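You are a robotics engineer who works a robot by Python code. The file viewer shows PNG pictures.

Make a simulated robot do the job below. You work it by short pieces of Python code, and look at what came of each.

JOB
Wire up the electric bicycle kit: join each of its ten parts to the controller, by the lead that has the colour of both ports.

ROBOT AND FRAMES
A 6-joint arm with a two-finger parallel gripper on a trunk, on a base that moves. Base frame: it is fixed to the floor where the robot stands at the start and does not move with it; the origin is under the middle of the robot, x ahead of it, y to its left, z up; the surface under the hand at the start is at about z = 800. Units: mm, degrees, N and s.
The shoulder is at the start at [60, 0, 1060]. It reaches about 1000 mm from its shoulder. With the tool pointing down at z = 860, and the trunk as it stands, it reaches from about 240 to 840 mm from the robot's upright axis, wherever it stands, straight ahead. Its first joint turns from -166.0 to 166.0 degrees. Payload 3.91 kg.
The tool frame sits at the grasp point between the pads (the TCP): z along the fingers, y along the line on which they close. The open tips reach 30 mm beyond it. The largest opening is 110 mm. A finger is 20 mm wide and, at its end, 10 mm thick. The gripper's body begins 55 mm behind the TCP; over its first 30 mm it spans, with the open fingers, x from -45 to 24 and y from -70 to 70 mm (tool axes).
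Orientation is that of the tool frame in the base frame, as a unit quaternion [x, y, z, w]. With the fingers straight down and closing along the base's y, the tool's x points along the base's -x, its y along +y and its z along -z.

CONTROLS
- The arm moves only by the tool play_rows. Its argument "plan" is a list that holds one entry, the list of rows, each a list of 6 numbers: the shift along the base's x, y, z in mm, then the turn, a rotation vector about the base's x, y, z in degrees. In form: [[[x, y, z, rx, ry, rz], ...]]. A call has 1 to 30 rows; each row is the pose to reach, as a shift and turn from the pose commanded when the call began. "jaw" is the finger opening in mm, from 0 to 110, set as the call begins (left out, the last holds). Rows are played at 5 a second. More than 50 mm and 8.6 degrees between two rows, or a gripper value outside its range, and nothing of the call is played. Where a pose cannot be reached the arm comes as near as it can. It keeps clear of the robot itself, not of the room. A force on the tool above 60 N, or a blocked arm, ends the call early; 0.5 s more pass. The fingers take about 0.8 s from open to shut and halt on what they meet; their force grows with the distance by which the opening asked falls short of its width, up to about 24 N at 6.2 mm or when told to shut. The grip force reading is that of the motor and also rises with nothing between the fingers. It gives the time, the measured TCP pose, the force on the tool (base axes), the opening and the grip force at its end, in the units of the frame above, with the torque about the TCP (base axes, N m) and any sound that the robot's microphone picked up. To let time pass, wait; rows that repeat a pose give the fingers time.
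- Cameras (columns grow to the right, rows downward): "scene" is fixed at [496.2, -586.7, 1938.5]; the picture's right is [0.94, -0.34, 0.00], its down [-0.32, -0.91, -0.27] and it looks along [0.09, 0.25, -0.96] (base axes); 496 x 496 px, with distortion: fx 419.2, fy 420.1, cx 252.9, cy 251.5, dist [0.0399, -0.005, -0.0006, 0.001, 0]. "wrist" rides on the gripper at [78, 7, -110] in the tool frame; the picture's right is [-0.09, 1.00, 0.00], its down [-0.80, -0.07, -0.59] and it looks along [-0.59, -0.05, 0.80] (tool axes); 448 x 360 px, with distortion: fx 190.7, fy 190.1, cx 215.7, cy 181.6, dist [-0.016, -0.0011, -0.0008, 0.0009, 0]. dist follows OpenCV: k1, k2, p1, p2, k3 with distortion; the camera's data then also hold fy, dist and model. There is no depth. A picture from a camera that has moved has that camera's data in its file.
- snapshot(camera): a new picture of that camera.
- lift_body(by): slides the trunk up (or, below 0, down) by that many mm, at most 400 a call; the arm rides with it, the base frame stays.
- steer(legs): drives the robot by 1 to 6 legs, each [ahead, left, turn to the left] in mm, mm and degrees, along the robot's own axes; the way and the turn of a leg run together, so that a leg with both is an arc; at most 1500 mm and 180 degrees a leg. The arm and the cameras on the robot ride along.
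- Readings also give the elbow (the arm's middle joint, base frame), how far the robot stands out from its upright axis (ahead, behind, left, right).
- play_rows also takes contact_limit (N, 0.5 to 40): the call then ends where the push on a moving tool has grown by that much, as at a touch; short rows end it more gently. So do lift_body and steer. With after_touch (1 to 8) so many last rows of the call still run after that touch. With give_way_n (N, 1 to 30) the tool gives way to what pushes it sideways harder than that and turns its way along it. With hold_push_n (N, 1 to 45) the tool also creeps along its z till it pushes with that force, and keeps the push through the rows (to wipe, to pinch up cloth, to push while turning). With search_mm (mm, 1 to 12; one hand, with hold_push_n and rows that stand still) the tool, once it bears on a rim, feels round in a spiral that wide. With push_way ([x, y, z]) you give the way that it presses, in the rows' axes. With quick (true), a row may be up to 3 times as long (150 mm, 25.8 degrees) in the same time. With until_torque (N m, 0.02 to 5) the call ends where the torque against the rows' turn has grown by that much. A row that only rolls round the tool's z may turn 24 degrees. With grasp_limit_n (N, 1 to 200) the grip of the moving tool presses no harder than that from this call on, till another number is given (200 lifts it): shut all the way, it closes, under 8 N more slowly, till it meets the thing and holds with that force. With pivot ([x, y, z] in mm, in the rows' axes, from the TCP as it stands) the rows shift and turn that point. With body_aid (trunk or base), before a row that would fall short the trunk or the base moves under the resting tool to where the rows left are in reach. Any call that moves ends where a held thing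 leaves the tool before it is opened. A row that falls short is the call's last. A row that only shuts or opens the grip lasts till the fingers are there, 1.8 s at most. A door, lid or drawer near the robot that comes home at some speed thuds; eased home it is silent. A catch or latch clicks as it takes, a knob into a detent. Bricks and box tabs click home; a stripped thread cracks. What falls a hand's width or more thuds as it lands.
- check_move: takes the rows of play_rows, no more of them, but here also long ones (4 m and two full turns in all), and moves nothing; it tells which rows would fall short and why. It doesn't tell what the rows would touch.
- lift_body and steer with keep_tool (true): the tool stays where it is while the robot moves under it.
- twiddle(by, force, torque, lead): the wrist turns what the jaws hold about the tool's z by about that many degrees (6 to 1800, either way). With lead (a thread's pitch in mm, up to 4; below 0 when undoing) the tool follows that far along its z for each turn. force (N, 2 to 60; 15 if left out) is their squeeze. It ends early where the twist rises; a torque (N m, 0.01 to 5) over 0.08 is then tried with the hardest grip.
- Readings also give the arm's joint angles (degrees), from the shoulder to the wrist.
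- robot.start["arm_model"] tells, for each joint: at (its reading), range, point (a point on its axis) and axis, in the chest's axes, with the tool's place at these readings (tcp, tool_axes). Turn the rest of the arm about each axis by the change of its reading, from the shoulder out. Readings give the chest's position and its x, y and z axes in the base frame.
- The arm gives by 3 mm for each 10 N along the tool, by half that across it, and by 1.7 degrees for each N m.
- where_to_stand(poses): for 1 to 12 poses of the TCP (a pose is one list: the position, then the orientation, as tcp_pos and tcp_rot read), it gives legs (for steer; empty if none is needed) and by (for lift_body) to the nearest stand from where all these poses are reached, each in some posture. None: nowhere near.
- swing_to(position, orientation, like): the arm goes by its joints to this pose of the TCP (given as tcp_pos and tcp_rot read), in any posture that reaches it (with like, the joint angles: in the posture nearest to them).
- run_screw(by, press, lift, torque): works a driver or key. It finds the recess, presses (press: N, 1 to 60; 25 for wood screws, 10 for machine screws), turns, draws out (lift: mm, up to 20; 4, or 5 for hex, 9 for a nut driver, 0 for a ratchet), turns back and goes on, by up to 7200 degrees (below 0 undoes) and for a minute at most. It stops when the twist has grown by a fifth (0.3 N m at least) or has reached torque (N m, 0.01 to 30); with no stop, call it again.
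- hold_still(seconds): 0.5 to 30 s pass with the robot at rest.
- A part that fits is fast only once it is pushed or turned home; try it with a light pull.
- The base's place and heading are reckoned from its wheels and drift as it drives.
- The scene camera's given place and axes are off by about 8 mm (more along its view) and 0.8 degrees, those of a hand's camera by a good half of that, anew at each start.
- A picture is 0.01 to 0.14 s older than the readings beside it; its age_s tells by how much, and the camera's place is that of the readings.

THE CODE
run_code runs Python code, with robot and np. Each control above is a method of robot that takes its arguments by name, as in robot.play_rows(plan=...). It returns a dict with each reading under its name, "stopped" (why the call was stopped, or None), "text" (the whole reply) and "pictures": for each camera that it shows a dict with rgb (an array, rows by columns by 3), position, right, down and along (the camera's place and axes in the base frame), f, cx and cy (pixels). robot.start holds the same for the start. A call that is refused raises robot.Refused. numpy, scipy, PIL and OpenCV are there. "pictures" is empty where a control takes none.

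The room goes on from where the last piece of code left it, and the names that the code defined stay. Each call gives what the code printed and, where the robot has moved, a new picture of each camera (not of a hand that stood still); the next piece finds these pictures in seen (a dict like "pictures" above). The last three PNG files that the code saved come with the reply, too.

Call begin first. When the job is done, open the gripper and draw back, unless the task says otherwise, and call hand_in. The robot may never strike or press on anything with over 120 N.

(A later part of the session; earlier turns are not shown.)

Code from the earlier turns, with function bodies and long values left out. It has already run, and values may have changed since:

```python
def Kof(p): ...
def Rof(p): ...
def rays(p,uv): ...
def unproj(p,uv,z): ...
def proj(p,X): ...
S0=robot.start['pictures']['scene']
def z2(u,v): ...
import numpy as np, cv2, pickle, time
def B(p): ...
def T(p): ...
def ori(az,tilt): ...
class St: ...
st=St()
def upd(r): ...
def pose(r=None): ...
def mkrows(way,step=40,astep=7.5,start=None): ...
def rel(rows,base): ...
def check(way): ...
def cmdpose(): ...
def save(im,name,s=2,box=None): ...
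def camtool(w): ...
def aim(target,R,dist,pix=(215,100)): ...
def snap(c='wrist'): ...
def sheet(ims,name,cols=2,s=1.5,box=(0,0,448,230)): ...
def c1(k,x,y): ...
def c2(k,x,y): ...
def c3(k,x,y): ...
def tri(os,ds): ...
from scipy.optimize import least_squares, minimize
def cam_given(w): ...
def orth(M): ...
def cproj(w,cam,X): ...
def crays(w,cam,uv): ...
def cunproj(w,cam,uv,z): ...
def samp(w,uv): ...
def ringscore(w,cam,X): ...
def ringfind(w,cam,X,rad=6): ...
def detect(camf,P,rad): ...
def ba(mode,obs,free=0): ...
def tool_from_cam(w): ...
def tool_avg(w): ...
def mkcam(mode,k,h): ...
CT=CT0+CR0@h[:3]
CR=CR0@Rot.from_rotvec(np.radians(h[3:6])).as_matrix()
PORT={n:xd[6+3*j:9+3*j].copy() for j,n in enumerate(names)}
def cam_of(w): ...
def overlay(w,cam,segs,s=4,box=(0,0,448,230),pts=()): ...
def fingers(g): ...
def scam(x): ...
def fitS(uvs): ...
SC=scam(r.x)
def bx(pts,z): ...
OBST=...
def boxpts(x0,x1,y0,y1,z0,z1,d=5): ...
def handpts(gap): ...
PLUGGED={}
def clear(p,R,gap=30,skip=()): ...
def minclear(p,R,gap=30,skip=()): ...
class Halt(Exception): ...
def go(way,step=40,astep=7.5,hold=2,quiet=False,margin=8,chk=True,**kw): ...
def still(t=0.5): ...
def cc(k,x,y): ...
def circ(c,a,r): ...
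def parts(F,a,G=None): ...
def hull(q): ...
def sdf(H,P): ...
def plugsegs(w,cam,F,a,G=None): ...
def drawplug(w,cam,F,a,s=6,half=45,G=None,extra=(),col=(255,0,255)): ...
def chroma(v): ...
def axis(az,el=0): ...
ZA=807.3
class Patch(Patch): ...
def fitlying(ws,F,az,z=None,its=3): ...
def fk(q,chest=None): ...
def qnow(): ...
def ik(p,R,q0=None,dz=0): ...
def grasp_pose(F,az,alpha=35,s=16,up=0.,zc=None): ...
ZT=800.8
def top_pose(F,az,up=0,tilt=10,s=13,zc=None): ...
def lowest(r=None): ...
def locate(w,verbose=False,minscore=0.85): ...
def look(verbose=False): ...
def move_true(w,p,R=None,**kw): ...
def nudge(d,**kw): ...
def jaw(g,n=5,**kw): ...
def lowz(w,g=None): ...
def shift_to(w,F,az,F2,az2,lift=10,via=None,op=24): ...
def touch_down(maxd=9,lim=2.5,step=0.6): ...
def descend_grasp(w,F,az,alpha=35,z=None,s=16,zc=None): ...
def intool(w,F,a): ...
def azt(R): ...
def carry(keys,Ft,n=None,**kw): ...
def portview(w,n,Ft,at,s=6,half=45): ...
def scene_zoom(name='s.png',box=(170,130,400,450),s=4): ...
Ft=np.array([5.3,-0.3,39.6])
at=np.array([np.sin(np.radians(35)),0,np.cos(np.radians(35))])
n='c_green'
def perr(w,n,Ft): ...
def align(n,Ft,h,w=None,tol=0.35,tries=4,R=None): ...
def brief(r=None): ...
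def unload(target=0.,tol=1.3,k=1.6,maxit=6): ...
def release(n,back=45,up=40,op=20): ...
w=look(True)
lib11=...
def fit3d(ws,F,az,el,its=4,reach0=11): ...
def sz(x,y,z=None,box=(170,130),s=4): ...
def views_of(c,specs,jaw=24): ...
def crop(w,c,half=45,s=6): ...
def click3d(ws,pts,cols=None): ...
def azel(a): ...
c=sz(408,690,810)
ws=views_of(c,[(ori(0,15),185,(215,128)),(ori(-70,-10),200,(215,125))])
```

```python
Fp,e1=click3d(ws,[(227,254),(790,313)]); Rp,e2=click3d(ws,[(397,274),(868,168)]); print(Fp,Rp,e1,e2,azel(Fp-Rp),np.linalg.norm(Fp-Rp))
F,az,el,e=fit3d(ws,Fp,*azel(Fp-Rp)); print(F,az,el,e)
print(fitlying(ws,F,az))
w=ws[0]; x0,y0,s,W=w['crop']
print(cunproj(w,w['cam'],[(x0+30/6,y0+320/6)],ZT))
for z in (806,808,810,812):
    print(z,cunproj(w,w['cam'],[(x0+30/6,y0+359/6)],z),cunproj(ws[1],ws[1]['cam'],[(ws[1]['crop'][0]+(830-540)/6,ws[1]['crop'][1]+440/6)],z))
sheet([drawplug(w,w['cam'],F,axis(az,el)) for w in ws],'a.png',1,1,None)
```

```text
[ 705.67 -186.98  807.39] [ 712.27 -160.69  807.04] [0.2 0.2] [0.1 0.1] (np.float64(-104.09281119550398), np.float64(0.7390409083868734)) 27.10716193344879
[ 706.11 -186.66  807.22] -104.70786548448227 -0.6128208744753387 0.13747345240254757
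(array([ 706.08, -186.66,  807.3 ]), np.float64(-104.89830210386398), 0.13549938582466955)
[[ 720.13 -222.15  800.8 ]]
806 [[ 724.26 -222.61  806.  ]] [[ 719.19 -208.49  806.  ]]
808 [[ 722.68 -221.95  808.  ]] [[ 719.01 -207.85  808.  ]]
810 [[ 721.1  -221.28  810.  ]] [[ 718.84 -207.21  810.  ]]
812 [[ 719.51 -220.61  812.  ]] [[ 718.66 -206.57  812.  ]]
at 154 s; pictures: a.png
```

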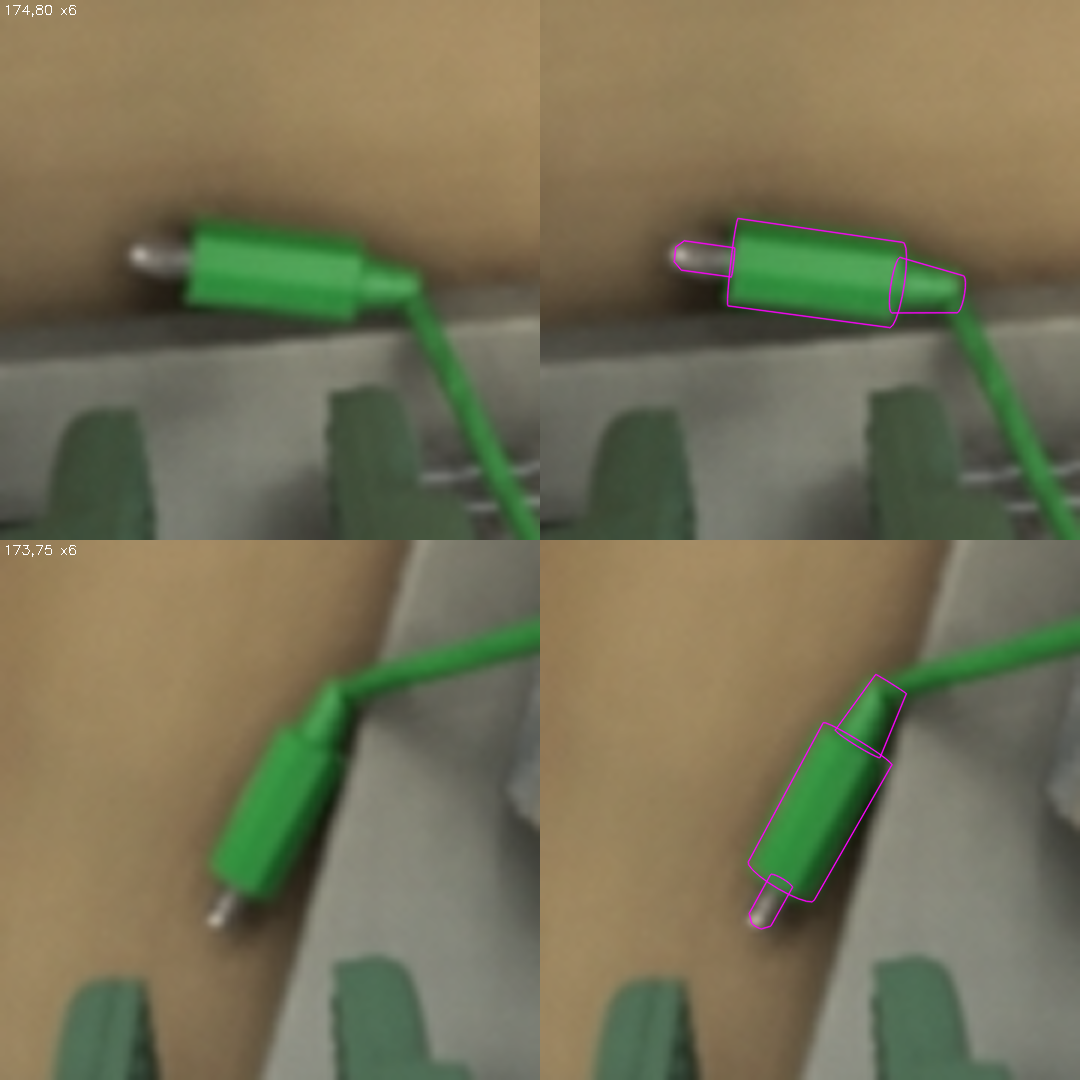

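```python
OBST['board']=[719.5,975,-516,383,812.]
def tip_pose(c,az,tilt=0):
    R=ori(az,tilt); return np.array(c,float)-R@[0,0,30.],R
c=F-axis(az)*11; c[0]=706.5
go(tip_pose([c[0],c[1],850],0),jaw=0,quiet=True); w=look()
move_true(w,*tip_pose([c[0],c[1],818],0),margin=2,step=15); w=look(True); print(w['tp'][0]+w['tp'][1]@[0,0,30])
print(touch_down(10,2.5)); w=look(); print(w['tp'][0]+w['tp'][1]@[0,0,30]); brief()
nudge([0,0,-1.5],margin=None,chk=False)
nudge([-22,3,0],step=3,margin=None,chk=False)
nudge([0,0,30],margin=None,chk=False)
c=c+[-15,2,0]
ws=views_of(c,[(ori(0,5),185,(215,125))])
save(crop(ws[0],c),'a.png',1)
```

```text
t 157.4 p [ 706.2 -175.   848.4] az,tilt [-0.  0.] F [-0.4 -0.8 -0.2] gap 0.2 J [-1. 42. 79.  0. 60.  1.]  
rings [] 
[ 706.2  -174.95  818.22]
True
[ 706.39 -175.76  812.63]
t 160.3 p [ 706.5 -176.1  842. ] az,tilt [-0.  0.] F [-0.5  0.3 -0.5] gap 0.2 J [-1. 42. 79.  0. 59.  1.] STOP 
t 160.9 p [ 707.1 -176.2  841.9] az,tilt [-0.  0.] F [-1.   0.3  1.9] gap 0.2 J [-1. 42. 79.  0. 59.  1.]  
t 163.1 p [ 683.6 -172.9  842.9] az,tilt [-0.  0.] F [-0.9  0.3  2.5] gap 0.2 J [-2. 40. 83.  0. 57.  1.]  
t 164.1 p [ 684.8 -171.4  871.3] az,tilt [-0.  0.] F [ 0.   0.5 -0.5] gap 0.2 J [-2. 37. 82.  0. 61.  2.]
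at 165 s; pictures: scene, wrist, a.png
```

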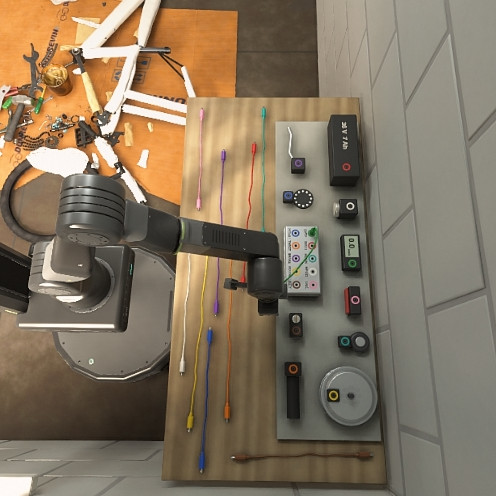

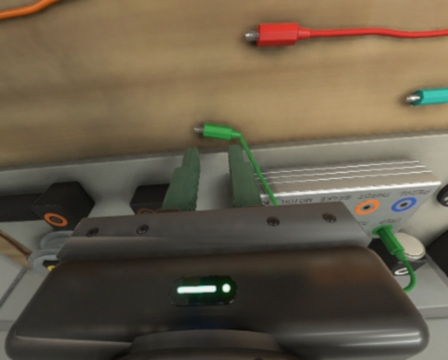

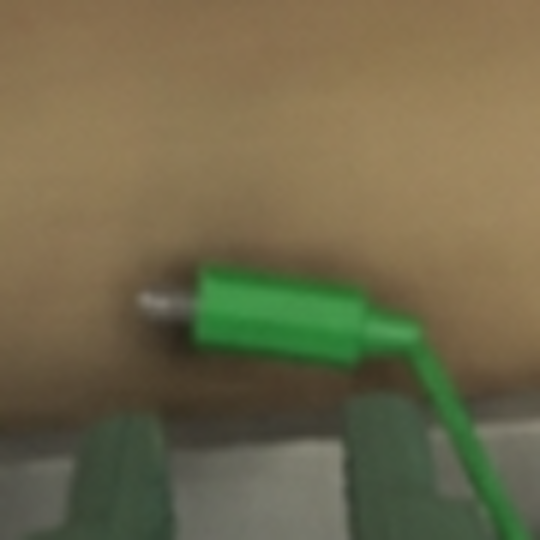

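```python
def pad(w,x,y,z=None):
    x0,y0,s,W=w['crop']; return cunproj(w,w['cam'],[(x0+(x%W+.5)/s-.5,y0+(y%W+.5)/s-.5)],ZA if z is None else z)[0]
F,az,e=fitlying(ws,pad(ws[0],197,305),-104); print(F,az,e)
def top_grab(F,az,tilt=10,z=None,zc=None,op=24):
    p,R=top_pose(F,az,25,tilt,zc=zc); go([(pose()[0]*[1,1,0]+[0,0,max(pose()[0][2],p[2]+25)],None),(p+[0,0,25],R),(p,R)],jaw=op,quiet=True,margin=5)
    w=look(); F,az,e=fitlying(w,F,az,z); print('top',F,round(az,1),round(e,3),clear(*top_pose(F,az,0,tilt,zc=zc),op))
    return w,F,az
def top_close(w,F,az,tilt=10,z=None,zc=None):
    move_true(w,*top_pose(F,az,3,tilt,zc=zc),margin=1,step=12,quiet=True)
    hit=touch_down(7); nudge([0,0,0.8],margin=None,chk=False,quiet=True)
    w=look(); F,az,e=fitlying(w,F,az,z); print('hit',hit,lowz(w).round(1),F,round(az,1),intool(w,F,axis(az)))
    jaw(0,6); brief(); return w,F,az
w,F,az=top_grab(F,az)
save(drawplug(w,w['cam'],F,axis(az)),'a.png',1)
F2=np.array([683,-120,ZA]); print(clear(*grasp_pose(F2,-65,35),24))
```

```text
[ 695.21 -187.16  807.3 ] -105.17135597422123 0.12534152250893282
top [ 696.01 -186.61  807.3 ] -104.0 0.087 {'fing': [('board', -3.6), ('table', 1.0), ('ctrl', 7.8)], 'body': [('ctrl', 27.5), ('key', 29.3), ('keyb', 45.3)]}
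{'fing': [('table', 0.8), ('board', 20.0), ('ctrl', 39.3)], 'body': [('table', 22.6), ('ctrl', 26.6), ('board', 29.3)]}
at 168 s; pictures: scene, wrist, a.png
```

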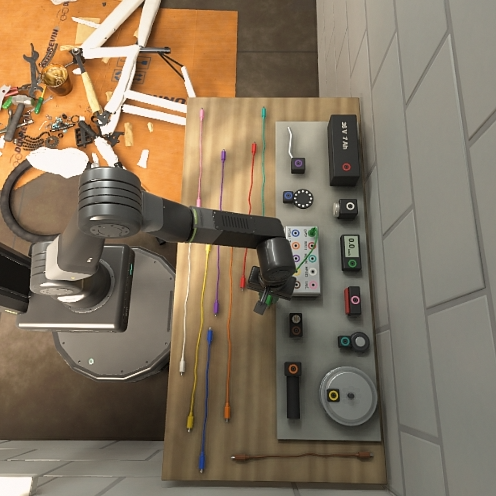

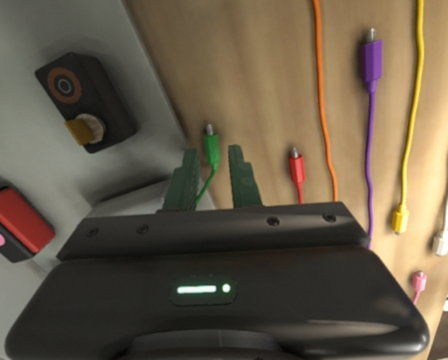

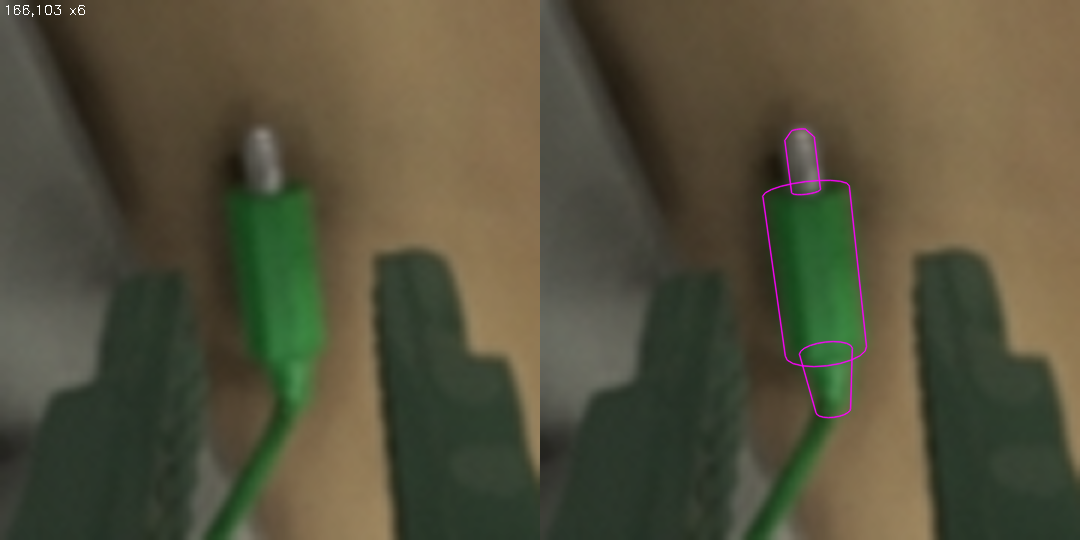

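```python
side=np.array([np.sin(np.radians(az)),-np.cos(np.radians(az)),0]); print(side)
Fo=F+side*3.5+axis(az)*6
print(clear(*top_pose(Fo,az,0,10),22))
move_true(w,*top_pose(Fo,az,14,10),jaw=21,margin=1,step=12,quiet=True)
w=look(); F,az,e=fitlying(w,F,az); Fo=F+side*3.0+axis(az)*6; print(F,az,st.last['finger_gap'],clear(*top_pose(Fo,az,0,10),21))
move_true(w,*top_pose(Fo,az,14,10),margin=None,quiet=True)
print(touch_down(18,2.5,1.0)); w=look(); print(lowz(w))
if lowz(w)<803:
    nudge([0,0,0.8],margin=None,chk=False,quiet=True)
    jaw(0,6); brief(); w=look(); F,az,e=fitlying(w,F,az); print(F,az)
save(drawplug(w,w['cam'],F,axis(az)),'a.png',1)
```

```text
[-0.97  0.24  0.  ]
{'fing': [('table', 1.0), ('board', 2.1), ('ctrl', 14.1)], 'body': [('key', 26.7), ('ctrl', 27.5), ('keyb', 44.1)]}
[ 696.11 -187.06  807.3 ] -103.59541344734973 20.9 {'fing': [('table', 1.0), ('board', 2.1), ('ctrl', 14.2)], 'body': [('key', 26.5), ('ctrl', 27.5), ('keyb', 44.1)]}
False
799.3948165473417
t 176.1 p [ 697.1 -174.7  832. ] az,tilt [ 76. -10.] F [-0.4  0.4  0. ] gap 11.6 J [ -5.  43.  82. -11.  59. -65.]  
[ 693.86 -186.37  807.3 ] -104.07573978561958
at 176 s; pictures: scene, wrist, a.png
```

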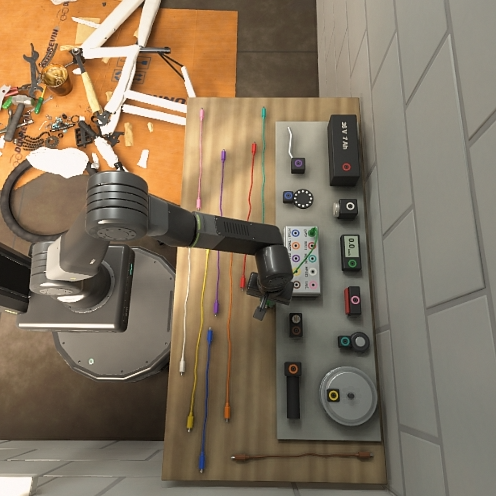

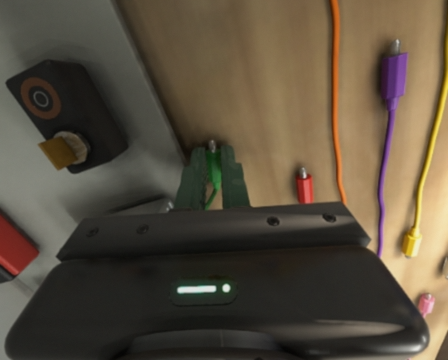

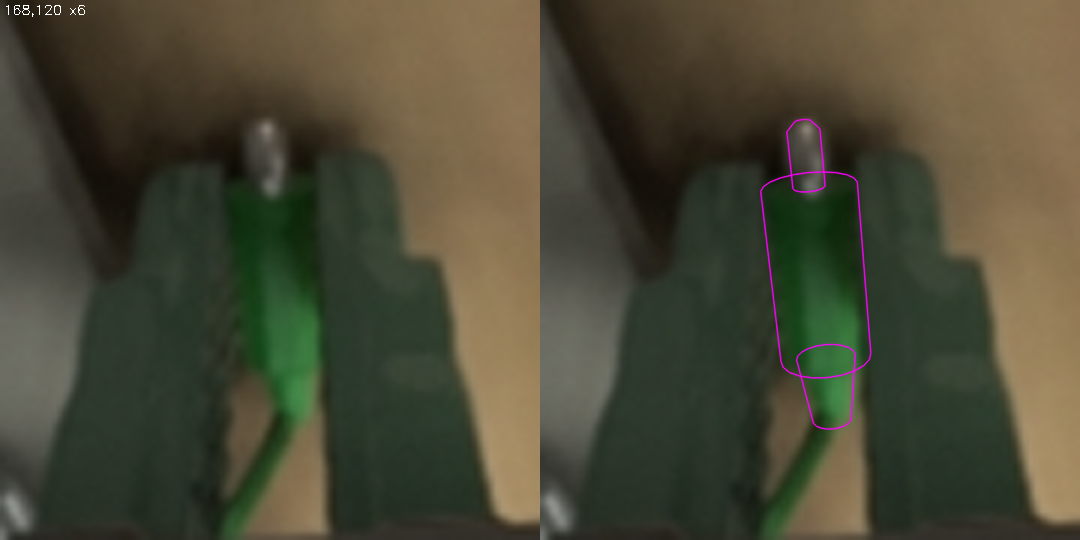

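```python
shift_to(w,F,az,F2,-65,lift=16)
def slant_hover(F,az,alpha=35,up=28,z=None,zc=None,op=24,pre=None):
    p,R=grasp_pose(F,az,alpha,up=up,zc=zc)
    go((pre or [])+[(p+[0,0,15],R),(p,R)],jaw=op,quiet=True)
    w=look(); F,az,e=fitlying(w,F,az,z); print('hover',F,round(az,1),round(e,3),len(w['used']),clear(*grasp_pose(F,az,alpha,zc=zc),op)); brief()
    save(drawplug(w,w['cam'],F,axis(az)),'a.png',1)
    return w,F,az
w,F,az=slant_hover(F2,-65)
sc=scene_zoom()
```

```text
hover [ 681.66 -117.9   807.3 ] -81.4 0.211 6 {'fing': [('table', 0.8), ('board', 15.8), ('ctrl', 33.7)], 'body': [('ctrl', 1.8), ('board', 15.3), ('table', 22.6)]}
t 183.7 p [665.3 -87.1 855.1] az,tilt [115. -55.] F [-0.5  0.   0.3] gap 24.1 J [-27.  43. 104. -68.  62. -38.]
at 184 s; pictures: scene, wrist, a.png, s.png
```

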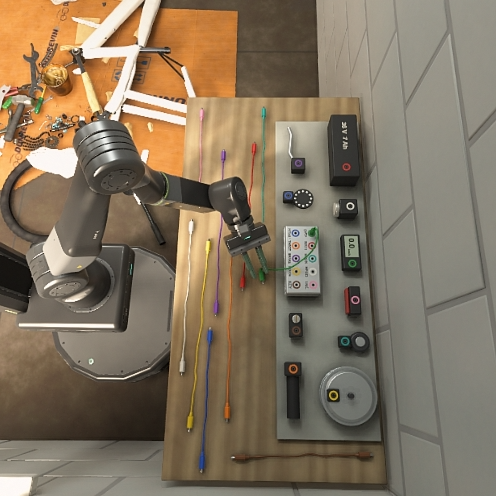

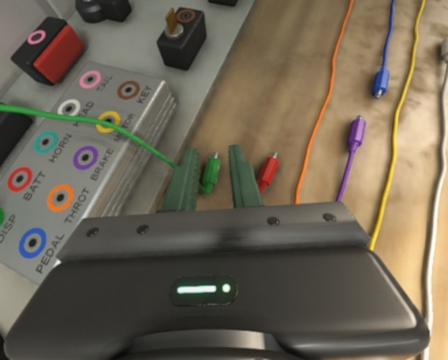

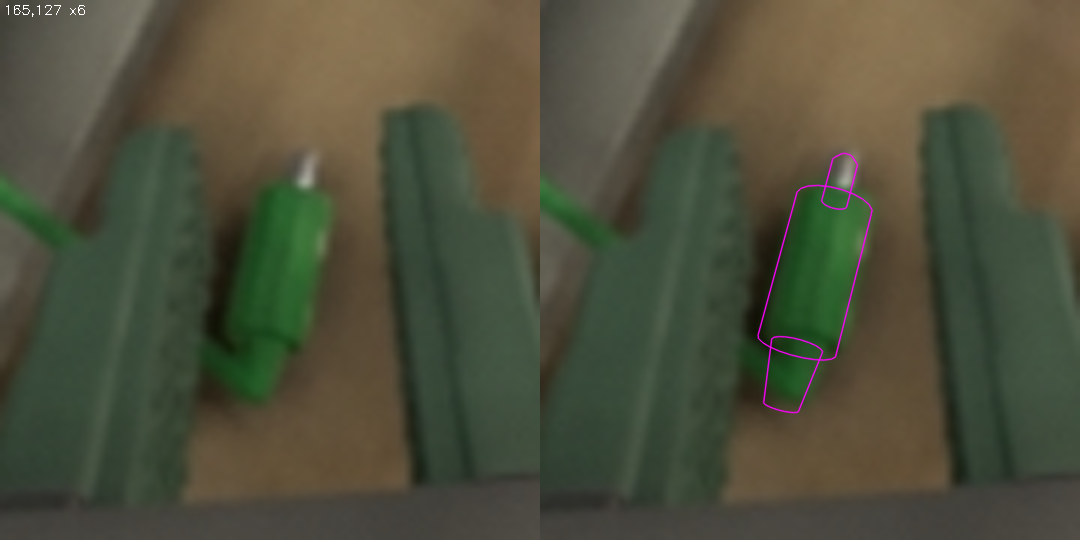

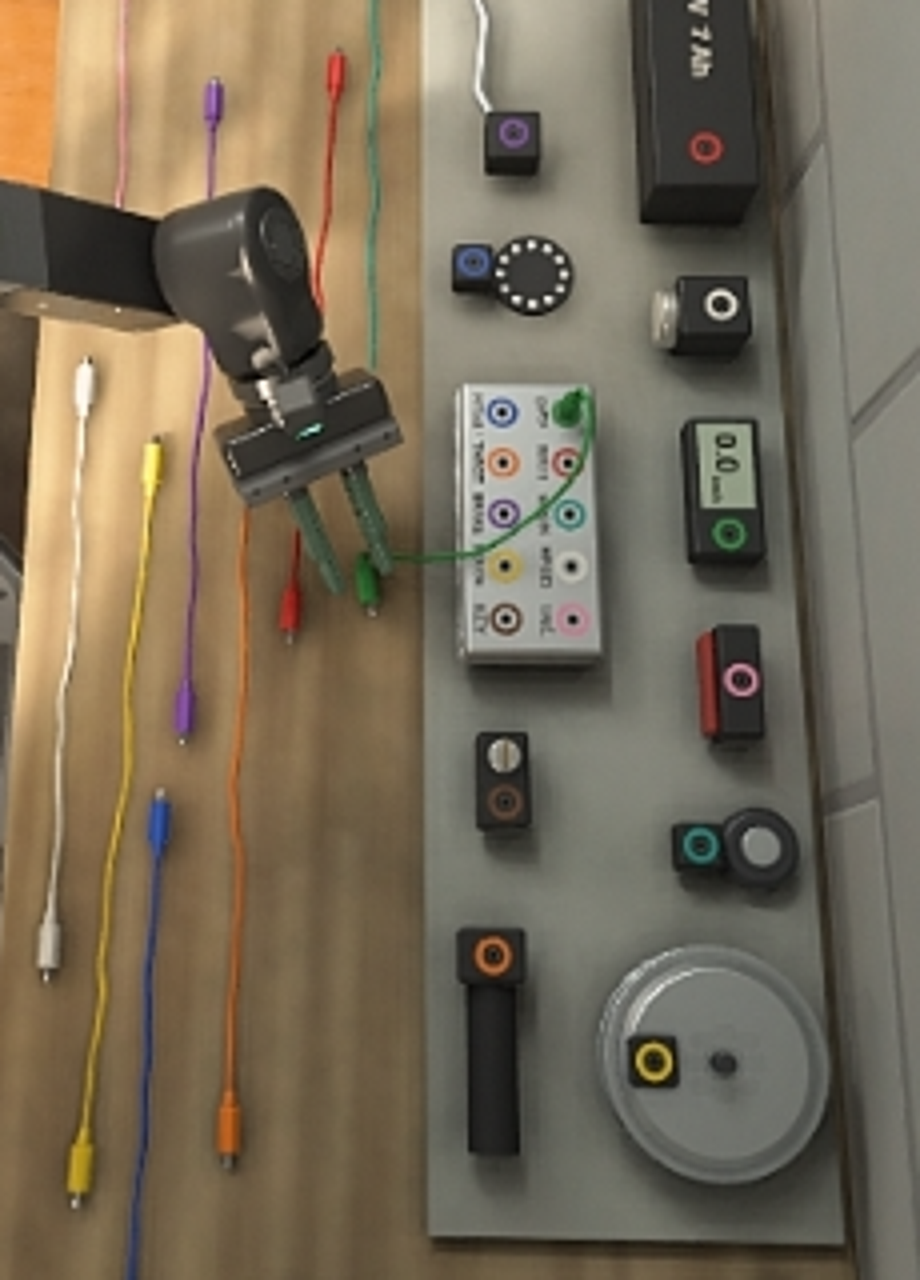

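```python
def slant_close(w,F,az,azh=None,alpha=35,z=None,zc=None,s=16):
    def gp(F,az,up):
        a=az if azh is None else azh
        return grasp_pose(F-axis(az)*18+axis(a)*18,a,alpha,s,up=up,zc=zc)
    print(clear(*gp(F,az,0),24))
    move_true(w,*gp(F,az,14),margin=2,step=15,quiet=True)
    w=look(); F,az,e=fitlying(w,F,az,z)
    move_true(w,*gp(F,az,6),margin=2,step=8,quiet=True)
    w=look(); F,az,e=fitlying(w,F,az,z); p,R=gp(F,az,2.5)
    print('pre',F,round(az,1),round(e,3),'corr',(p-w['tp'][0]).round(1),len(w['used']))
    move_true(w,p,R,margin=None,quiet=True)
    hit=touch_down(6.5); nudge([0,0,0.5],margin=None,chk=False,quiet=True)
    w0=look(); F,az,e=fitlying(w0,F,az,z); print('hit',hit,'low',lowz(w0).round(2),'F',F,round(az,1),len(w0['used']),'in tool',intool(w0,F,axis(az)))
    return w0,F,az
w0,F,az=slant_close(w,F,az,-73)
save(drawplug(w0,w0['cam'],F,axis(az),8,35),'a.png',1)
```

```text
{'fing': [('table', 0.8), ('board', 17.1), ('ctrl', 35.7)], 'body': [('ctrl', 12.3), ('table', 22.6), ('board', 26.8)]}
pre [ 682.61 -117.17  807.3 ] -76.3 0.203 corr [-1.1  1.5 -2.8] 5
hit True low 800.84 F [ 683.11 -117.75  807.3 ] -73.4 4 in tool (array([ 4.55,  0.64, 39.69]), array([0.57, 0.01, 0.82]))
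at 190 s; pictures: scene, wrist, a.png
```

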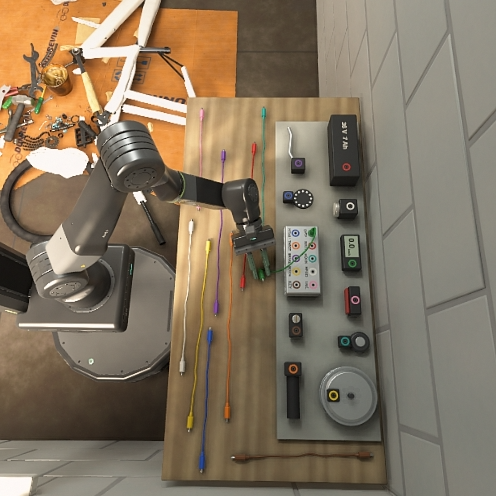

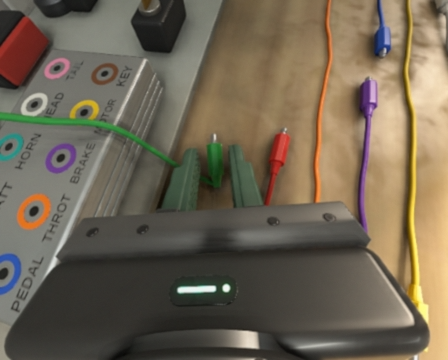

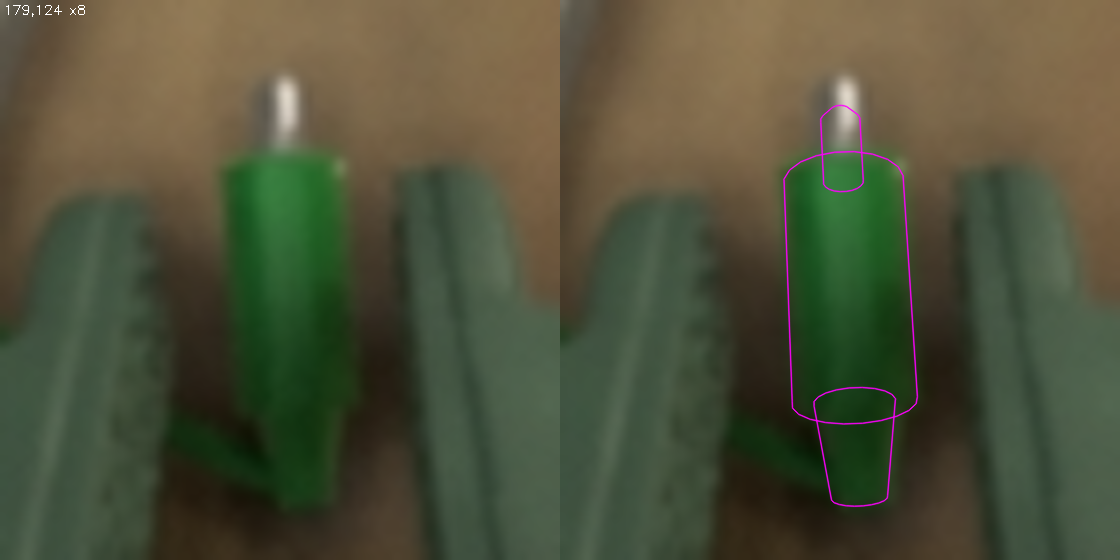

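```python
nudge([0,0,3.5],margin=None,chk=False,quiet=True); wa=look(); print(lowz(wa))
jaw(0,8,grasp_limit_n=3); brief(); print(st.last['grip_force']); wb=look()
hit=touch_down(14,10,0.7); brief(); wc=look(); print(hit,lowz(wc),st.last['grip_force'])
Fn=np.array([5.3,-0.3,39.6])
def handview(w,Ft,at,s=8,half=35):
    return drawplug(w,(CT,CR),Ft,at,s,half)
sheet([handview(x,Fn,at,6,35) for x in (wa,wb,wc)],'a.png',1,1,None)
```

```text
804.1244498909448
t 193.1 p [673.7 -83.3 829.3] az,tilt [107. -55.] F [ 0.2  0.1 -1. ] gap 12.0 J [-27.  49.  98. -62.  67. -36.]  
4.4
t 196.4 p [672.7 -83.5 825.6] az,tilt [107. -56.] F [-0.6  1.1  2.2] gap 12.3 J [-28.  49.  98. -62.  67. -35.] STOP 
True 800.3581170836306 1.9
at 196 s; pictures: scene, wrist, a.png
```

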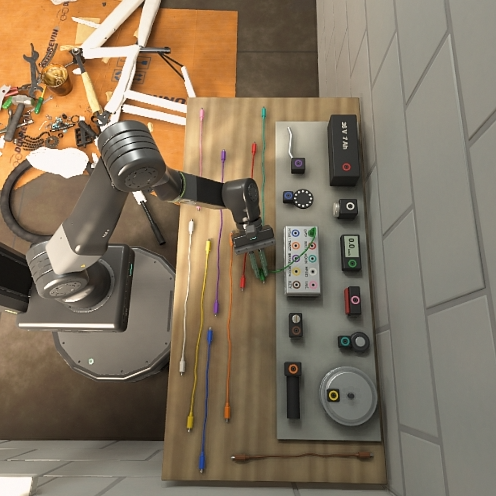

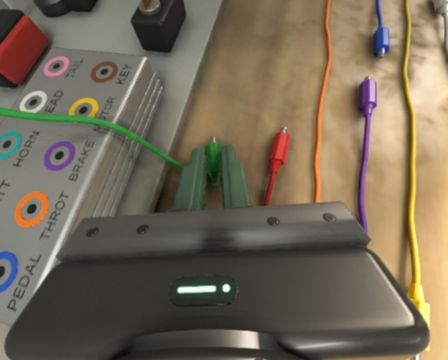

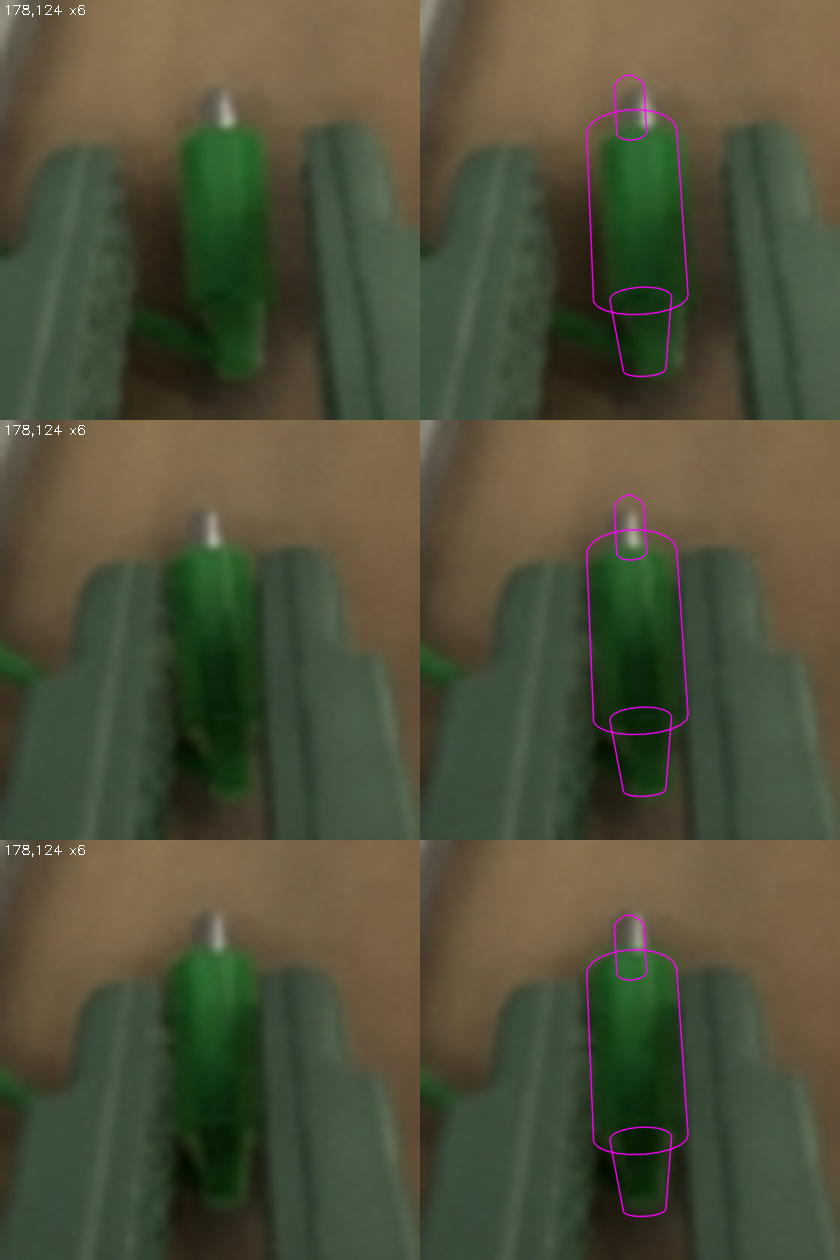

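```python
jaw(0,5,grasp_limit_n=200); brief(); print(st.last['grip_force'])
wd=look()
nudge([0,0,30],step=10,margin=None); we=look()
sheet([handview(x,Fn,at,8,35) for x in (wd,we)],'a.png',1,1,None)
```

```text
t 197.4 p [674.2 -83.4 825.1] az,tilt [107. -55.] F [-0.7  1.1  3.1] gap 11.2 J [-27.  49.  98. -62.  66. -36.]  
23.8
t 198.5 p [673.3 -84.2 853.6] az,tilt [107. -55.] F [ 0.9 -0.7  0.9] gap 11.2 J [-28.  46.  97. -60.  68. -39.]
at 199 s; pictures: scene, wrist, a.png
```

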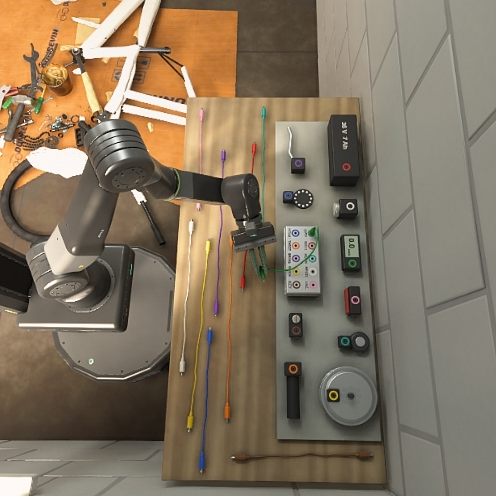

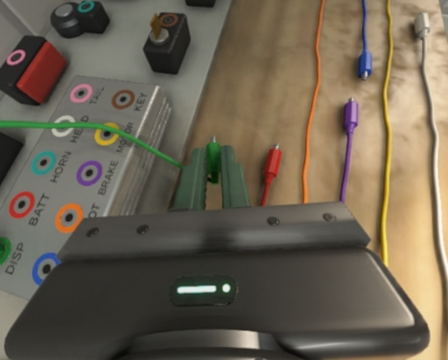

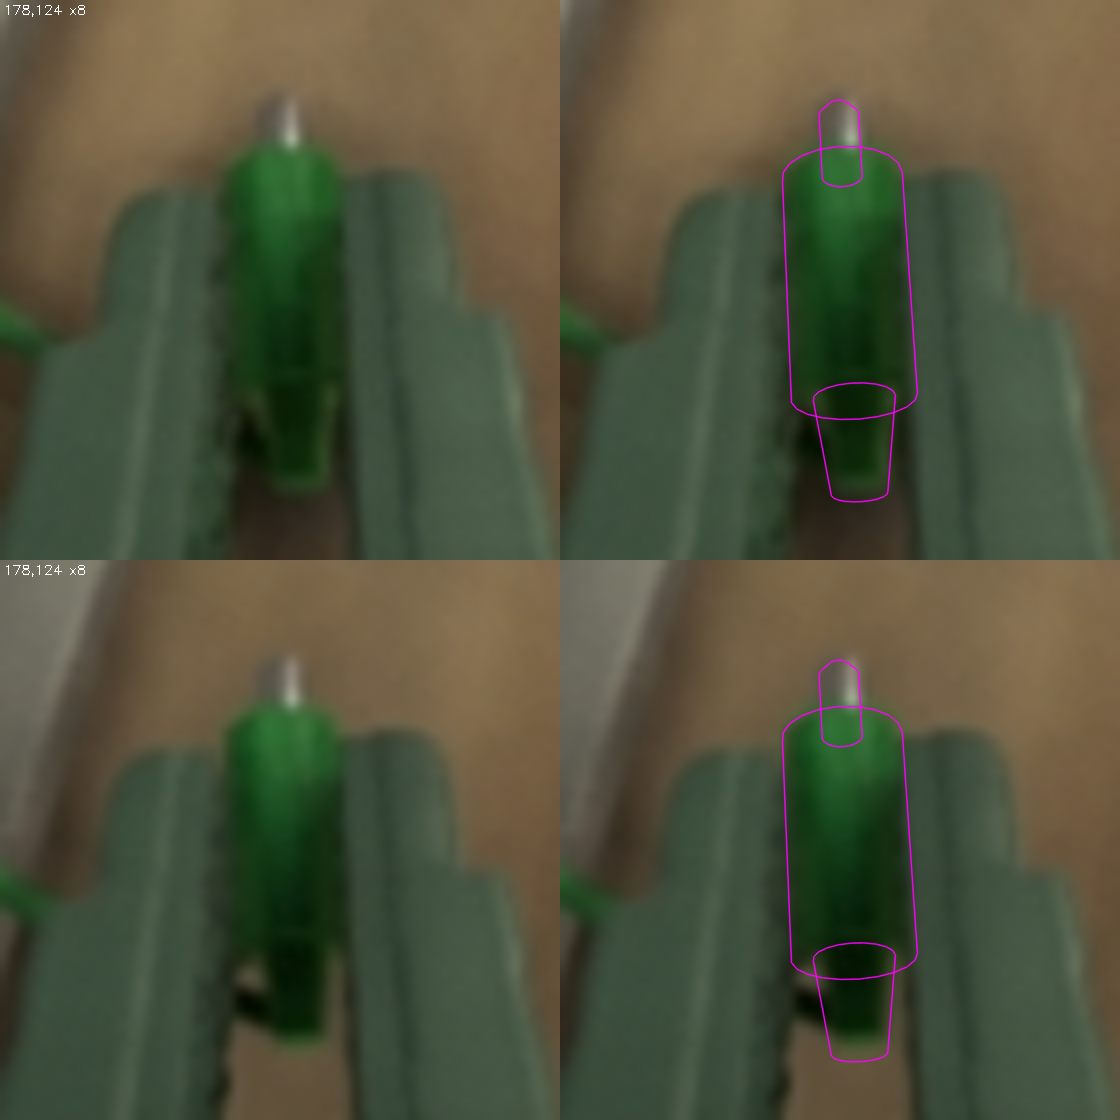

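```python
Fn=np.array([5.05,-0.3,40.0]); Ft=Fn.copy(); n='p_green'
for a in (30,45,60):
    R=ori(a,35); p=PORT[n]-R@Ft; print(a,ik(p,R,np.array([0,50,70,0,40,0.]))[0].round(),clear(p,R,20))
carry([((690,-115,890),None,-45),((740,-120,920),90,-5),((830,-115,915),65,25),(PORT[n]+[0,0,55],45,35),(PORT[n]+[0,0,22],45,35)],Ft)
w=look(True); print(perr(w,n,Ft))
save(portview(w,n,Ft,at),'a.png',1); scene_zoom();
```

```text
30 [ -4.  52.  55.  22.  43. -39.] {'fing': [('disp', 5.0), ('board', 34.0), ('tail', 35.9)], 'body': [('wall', 47.5), ('plug_c_green', 49.3), ('ctrl', 52.1)]}
45 [ -1.  55.  48.  30.  54. -57.] {'fing': [('disp', 5.0), ('board', 34.0), ('tail', 35.2)], 'body': [('wall', 29.0), ('ctrl', 52.1), ('tail', 56.1)]}
60 [  1.  59.  40.  33.  67. -71.] {'fing': [('disp', 5.0), ('board', 34.0), ('wall', 36.3)], 'body': [('wall', 11.6), ('ctrl', 52.1), ('tail', 56.1)]}
t 204.9 p [910.6 -87.2 897.6] az,tilt [45. 35.] F [ 0.2 -0.  -0.1] gap 11.2 J [ -1.  54.  47.  29.  56. -56.]  
rings ['p_green', 'p_pink', 'c_red', 'c_teal'] (array([-0.13, -0.54,  0.05, -0.02,  0.02, -0.02]), np.float64(0.12))
[ 0.34  0.39 21.44]
at 205 s; pictures: scene, wrist, a.png, s.png
```

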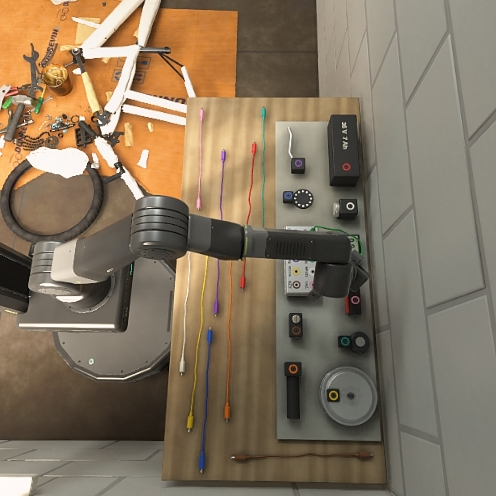

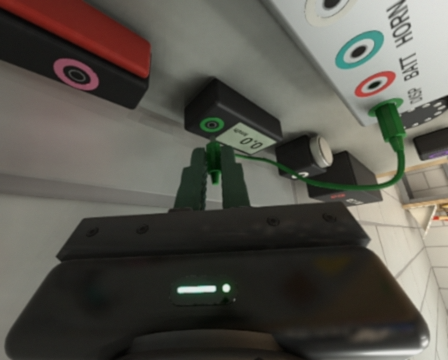

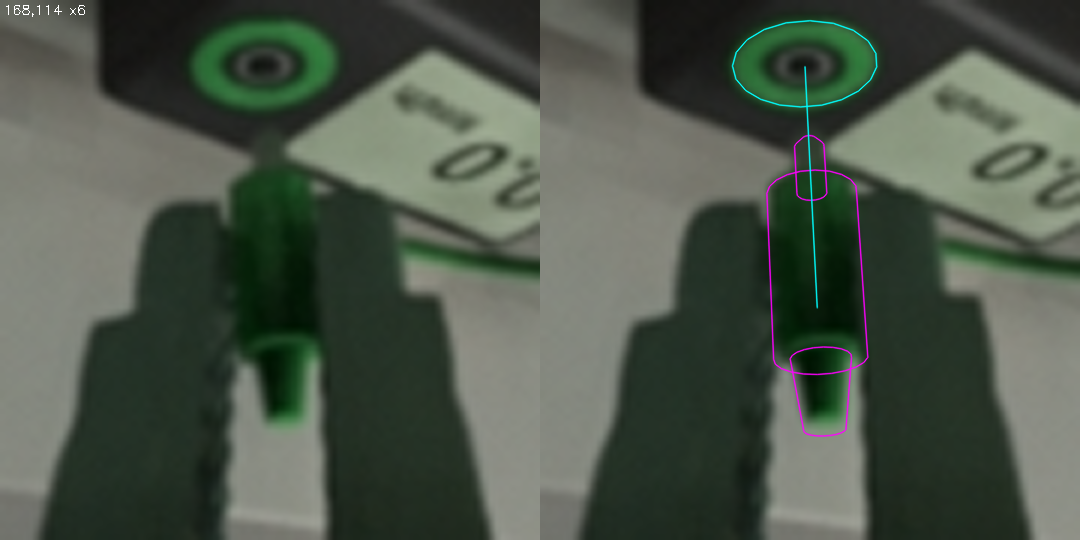

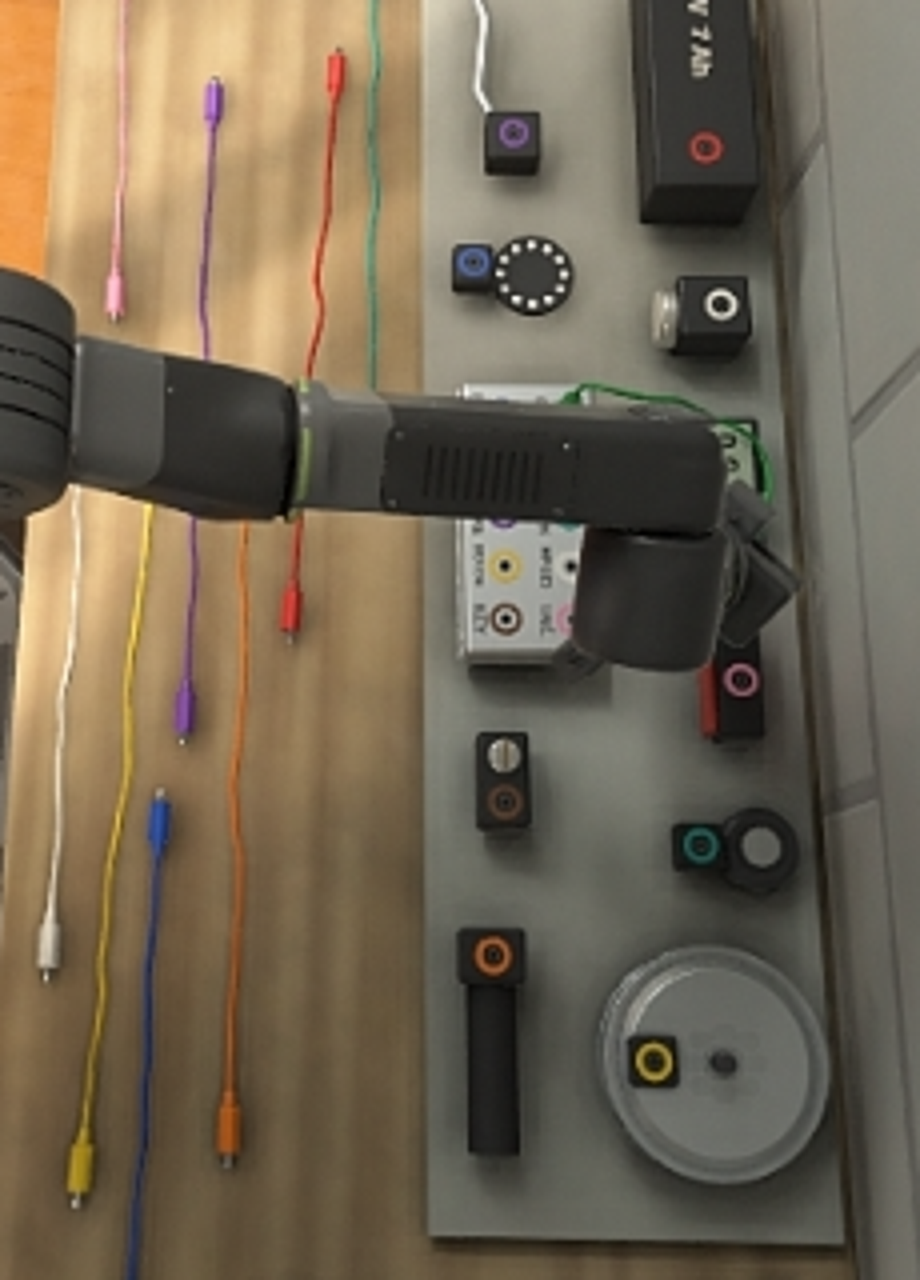

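```python
def feel(n,Ft,w=None,lim=4):
    w=align(n,Ft,12.5,w)
    p,R=pose(); r=go((p-[0,0,9.5],R),step=0.7,hold=0,margin=None,chk=False,contact_limit=lim)
    w=look(); e=perr(w,n,Ft); print('felt',e,len(w['used'])); return w,e
def press(n,Ft,lim=15,d=16):
    p,R=pose(); r=go((p-[0,0,d],R),step=0.9,hold=0,margin=None,chk=False,contact_limit=lim)
    w=look(); e=perr(w,n,Ft); print('pressed',e,len(w['used']),r.get('heard')); return w,e
Ft=Fn+at*0.5
w,e=feel(n,Ft,w); a0=portview(w,n,Ft,at,8,30)
if e[2]<7.6:
    w,e=press(n,Ft)
sheet([a0,portview(w,n,Ft,at,8,30)],'a.png',1,1,None)
```

```text
aligned [-0.19 -0.27 12.17] 3 rings
t 211.6 p [909.3 -90.6 883.1] az,tilt [45. 35.] F [ 0.9  0.5 -0.2] gap 11.2 J [ -1.  55.  48.  30.  54. -57.] STOP 
felt [ 0.13 -0.09  6.6 ] 3
t 215.8 p [910.7 -88.1 875.3] az,tilt [45. 35.] F [-4.1  1.2  3. ] gap 11.2 J [ -1.  55.  48.  30.  54. -58.] STOP snap
pressed [ 0.24 -0.18 -0.31] 4 snap
at 216 s; pictures: scene, wrist, a.png
```

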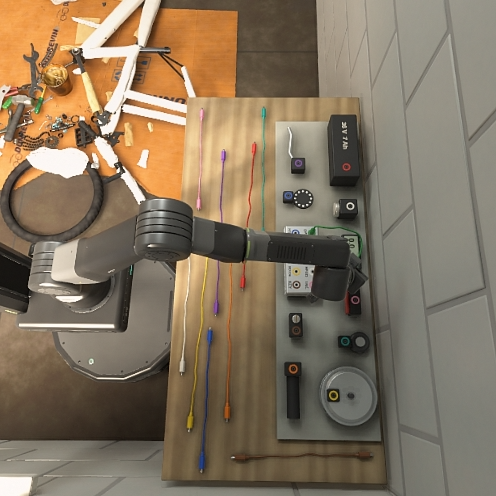

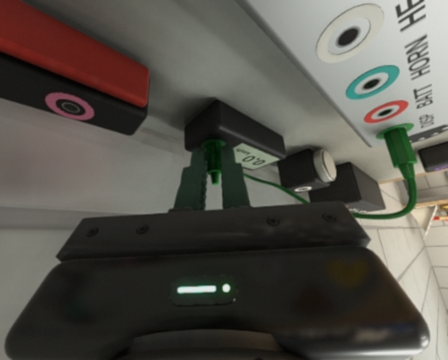

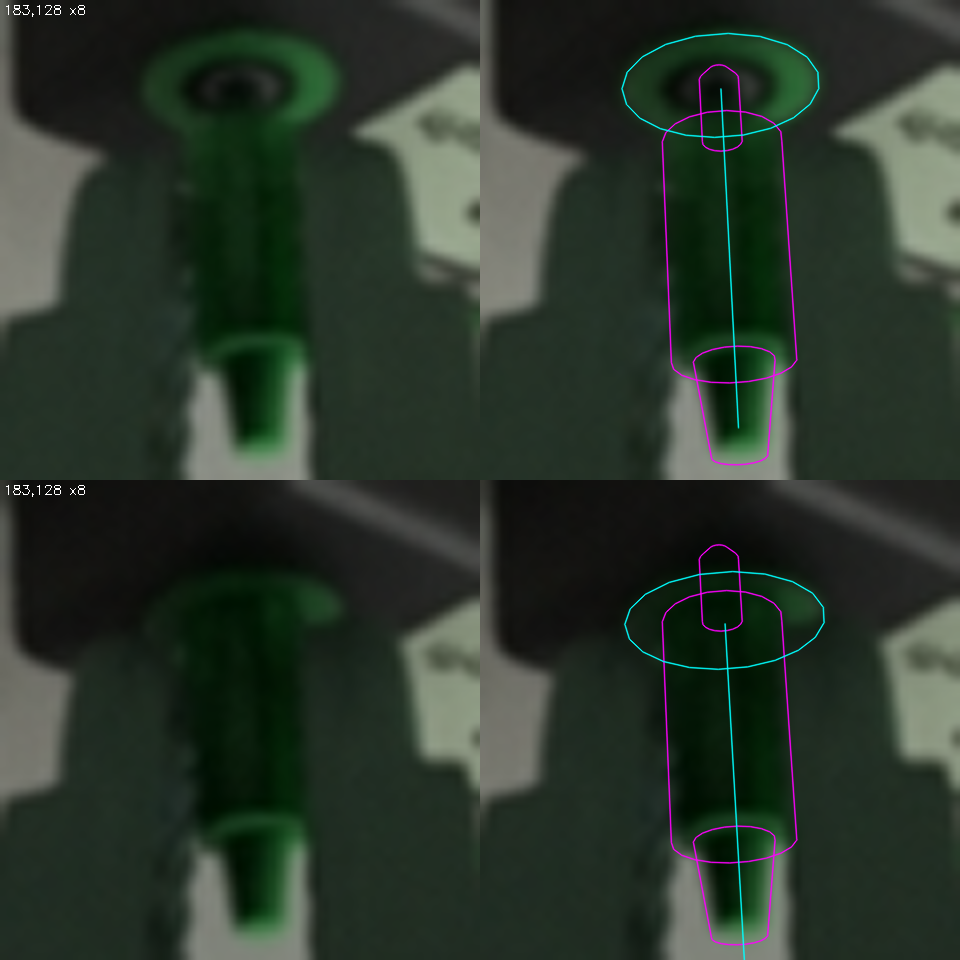

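```python
def tug(n,Ft,e0):
    f=T(st.last['force'])
    for i in range(8):
        if f[2]<-2.0: break
        nudge([np.clip(f[0]*.12,-.6,.6),np.clip(f[1]*.12,-.6,.6),np.clip((f[2]+2.5)/3.0,0.6,5)],step=2,margin=None,chk=False,hold=4,quiet=True); f=T(st.last['force'])
    w=look(); e=perr(w,n,Ft); print('pull',f.round(1),'rose by',round(e[2]-e0[2],2),st.last.get('heard',''))
    nudge([0,0,np.clip(f[2]/2.5,-2.5,0)],margin=None,chk=False,hold=3,quiet=True)
    return e[2]-e0[2]
d=tug(n,Ft,e)
if d<0.8:
    release(n,back=40,up=70)
    go(((740,-60,1040),ori(0,15)))
    w=look(True); save(w,'a.png',3,(0,0,448,230)); sc=scene_zoom()
```

```text
pull [-0.5 -0.1 -4.1] rose by -0.05 
t 221.7 p [ 893.1 -105.3  978.3] az,tilt [45. 35.] F [ 0.3 -0.2  0.1] gap 20.3 J [  0.  48.  46.  27.  63. -53.]  
t 223.8 p [ 742.7  -59.6 1040.2] az,tilt [-0. 15.] F [-1.  -0.1 -0.3] gap 20.3 J [-14.  29.  67.  -4.  69.  15.]  
rings ['c_pink', 'c_blue', 'c_brown', 'p_pink', 'p_teal', 'p_yellow', 'p_orange', 'p_white', 'p_red', 'p_purple', 'p_blue', 'c_red', 'c_teal', 'c_white', 'c_orange', 'c_purple', 'c_yellow'] (array([ 0.8 ,  0.32,  0.08,  0.11, -0.06, -0.02]), np.float64(0.18))
at 224 s; pictures: scene, wrist, a.png, s.png
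```

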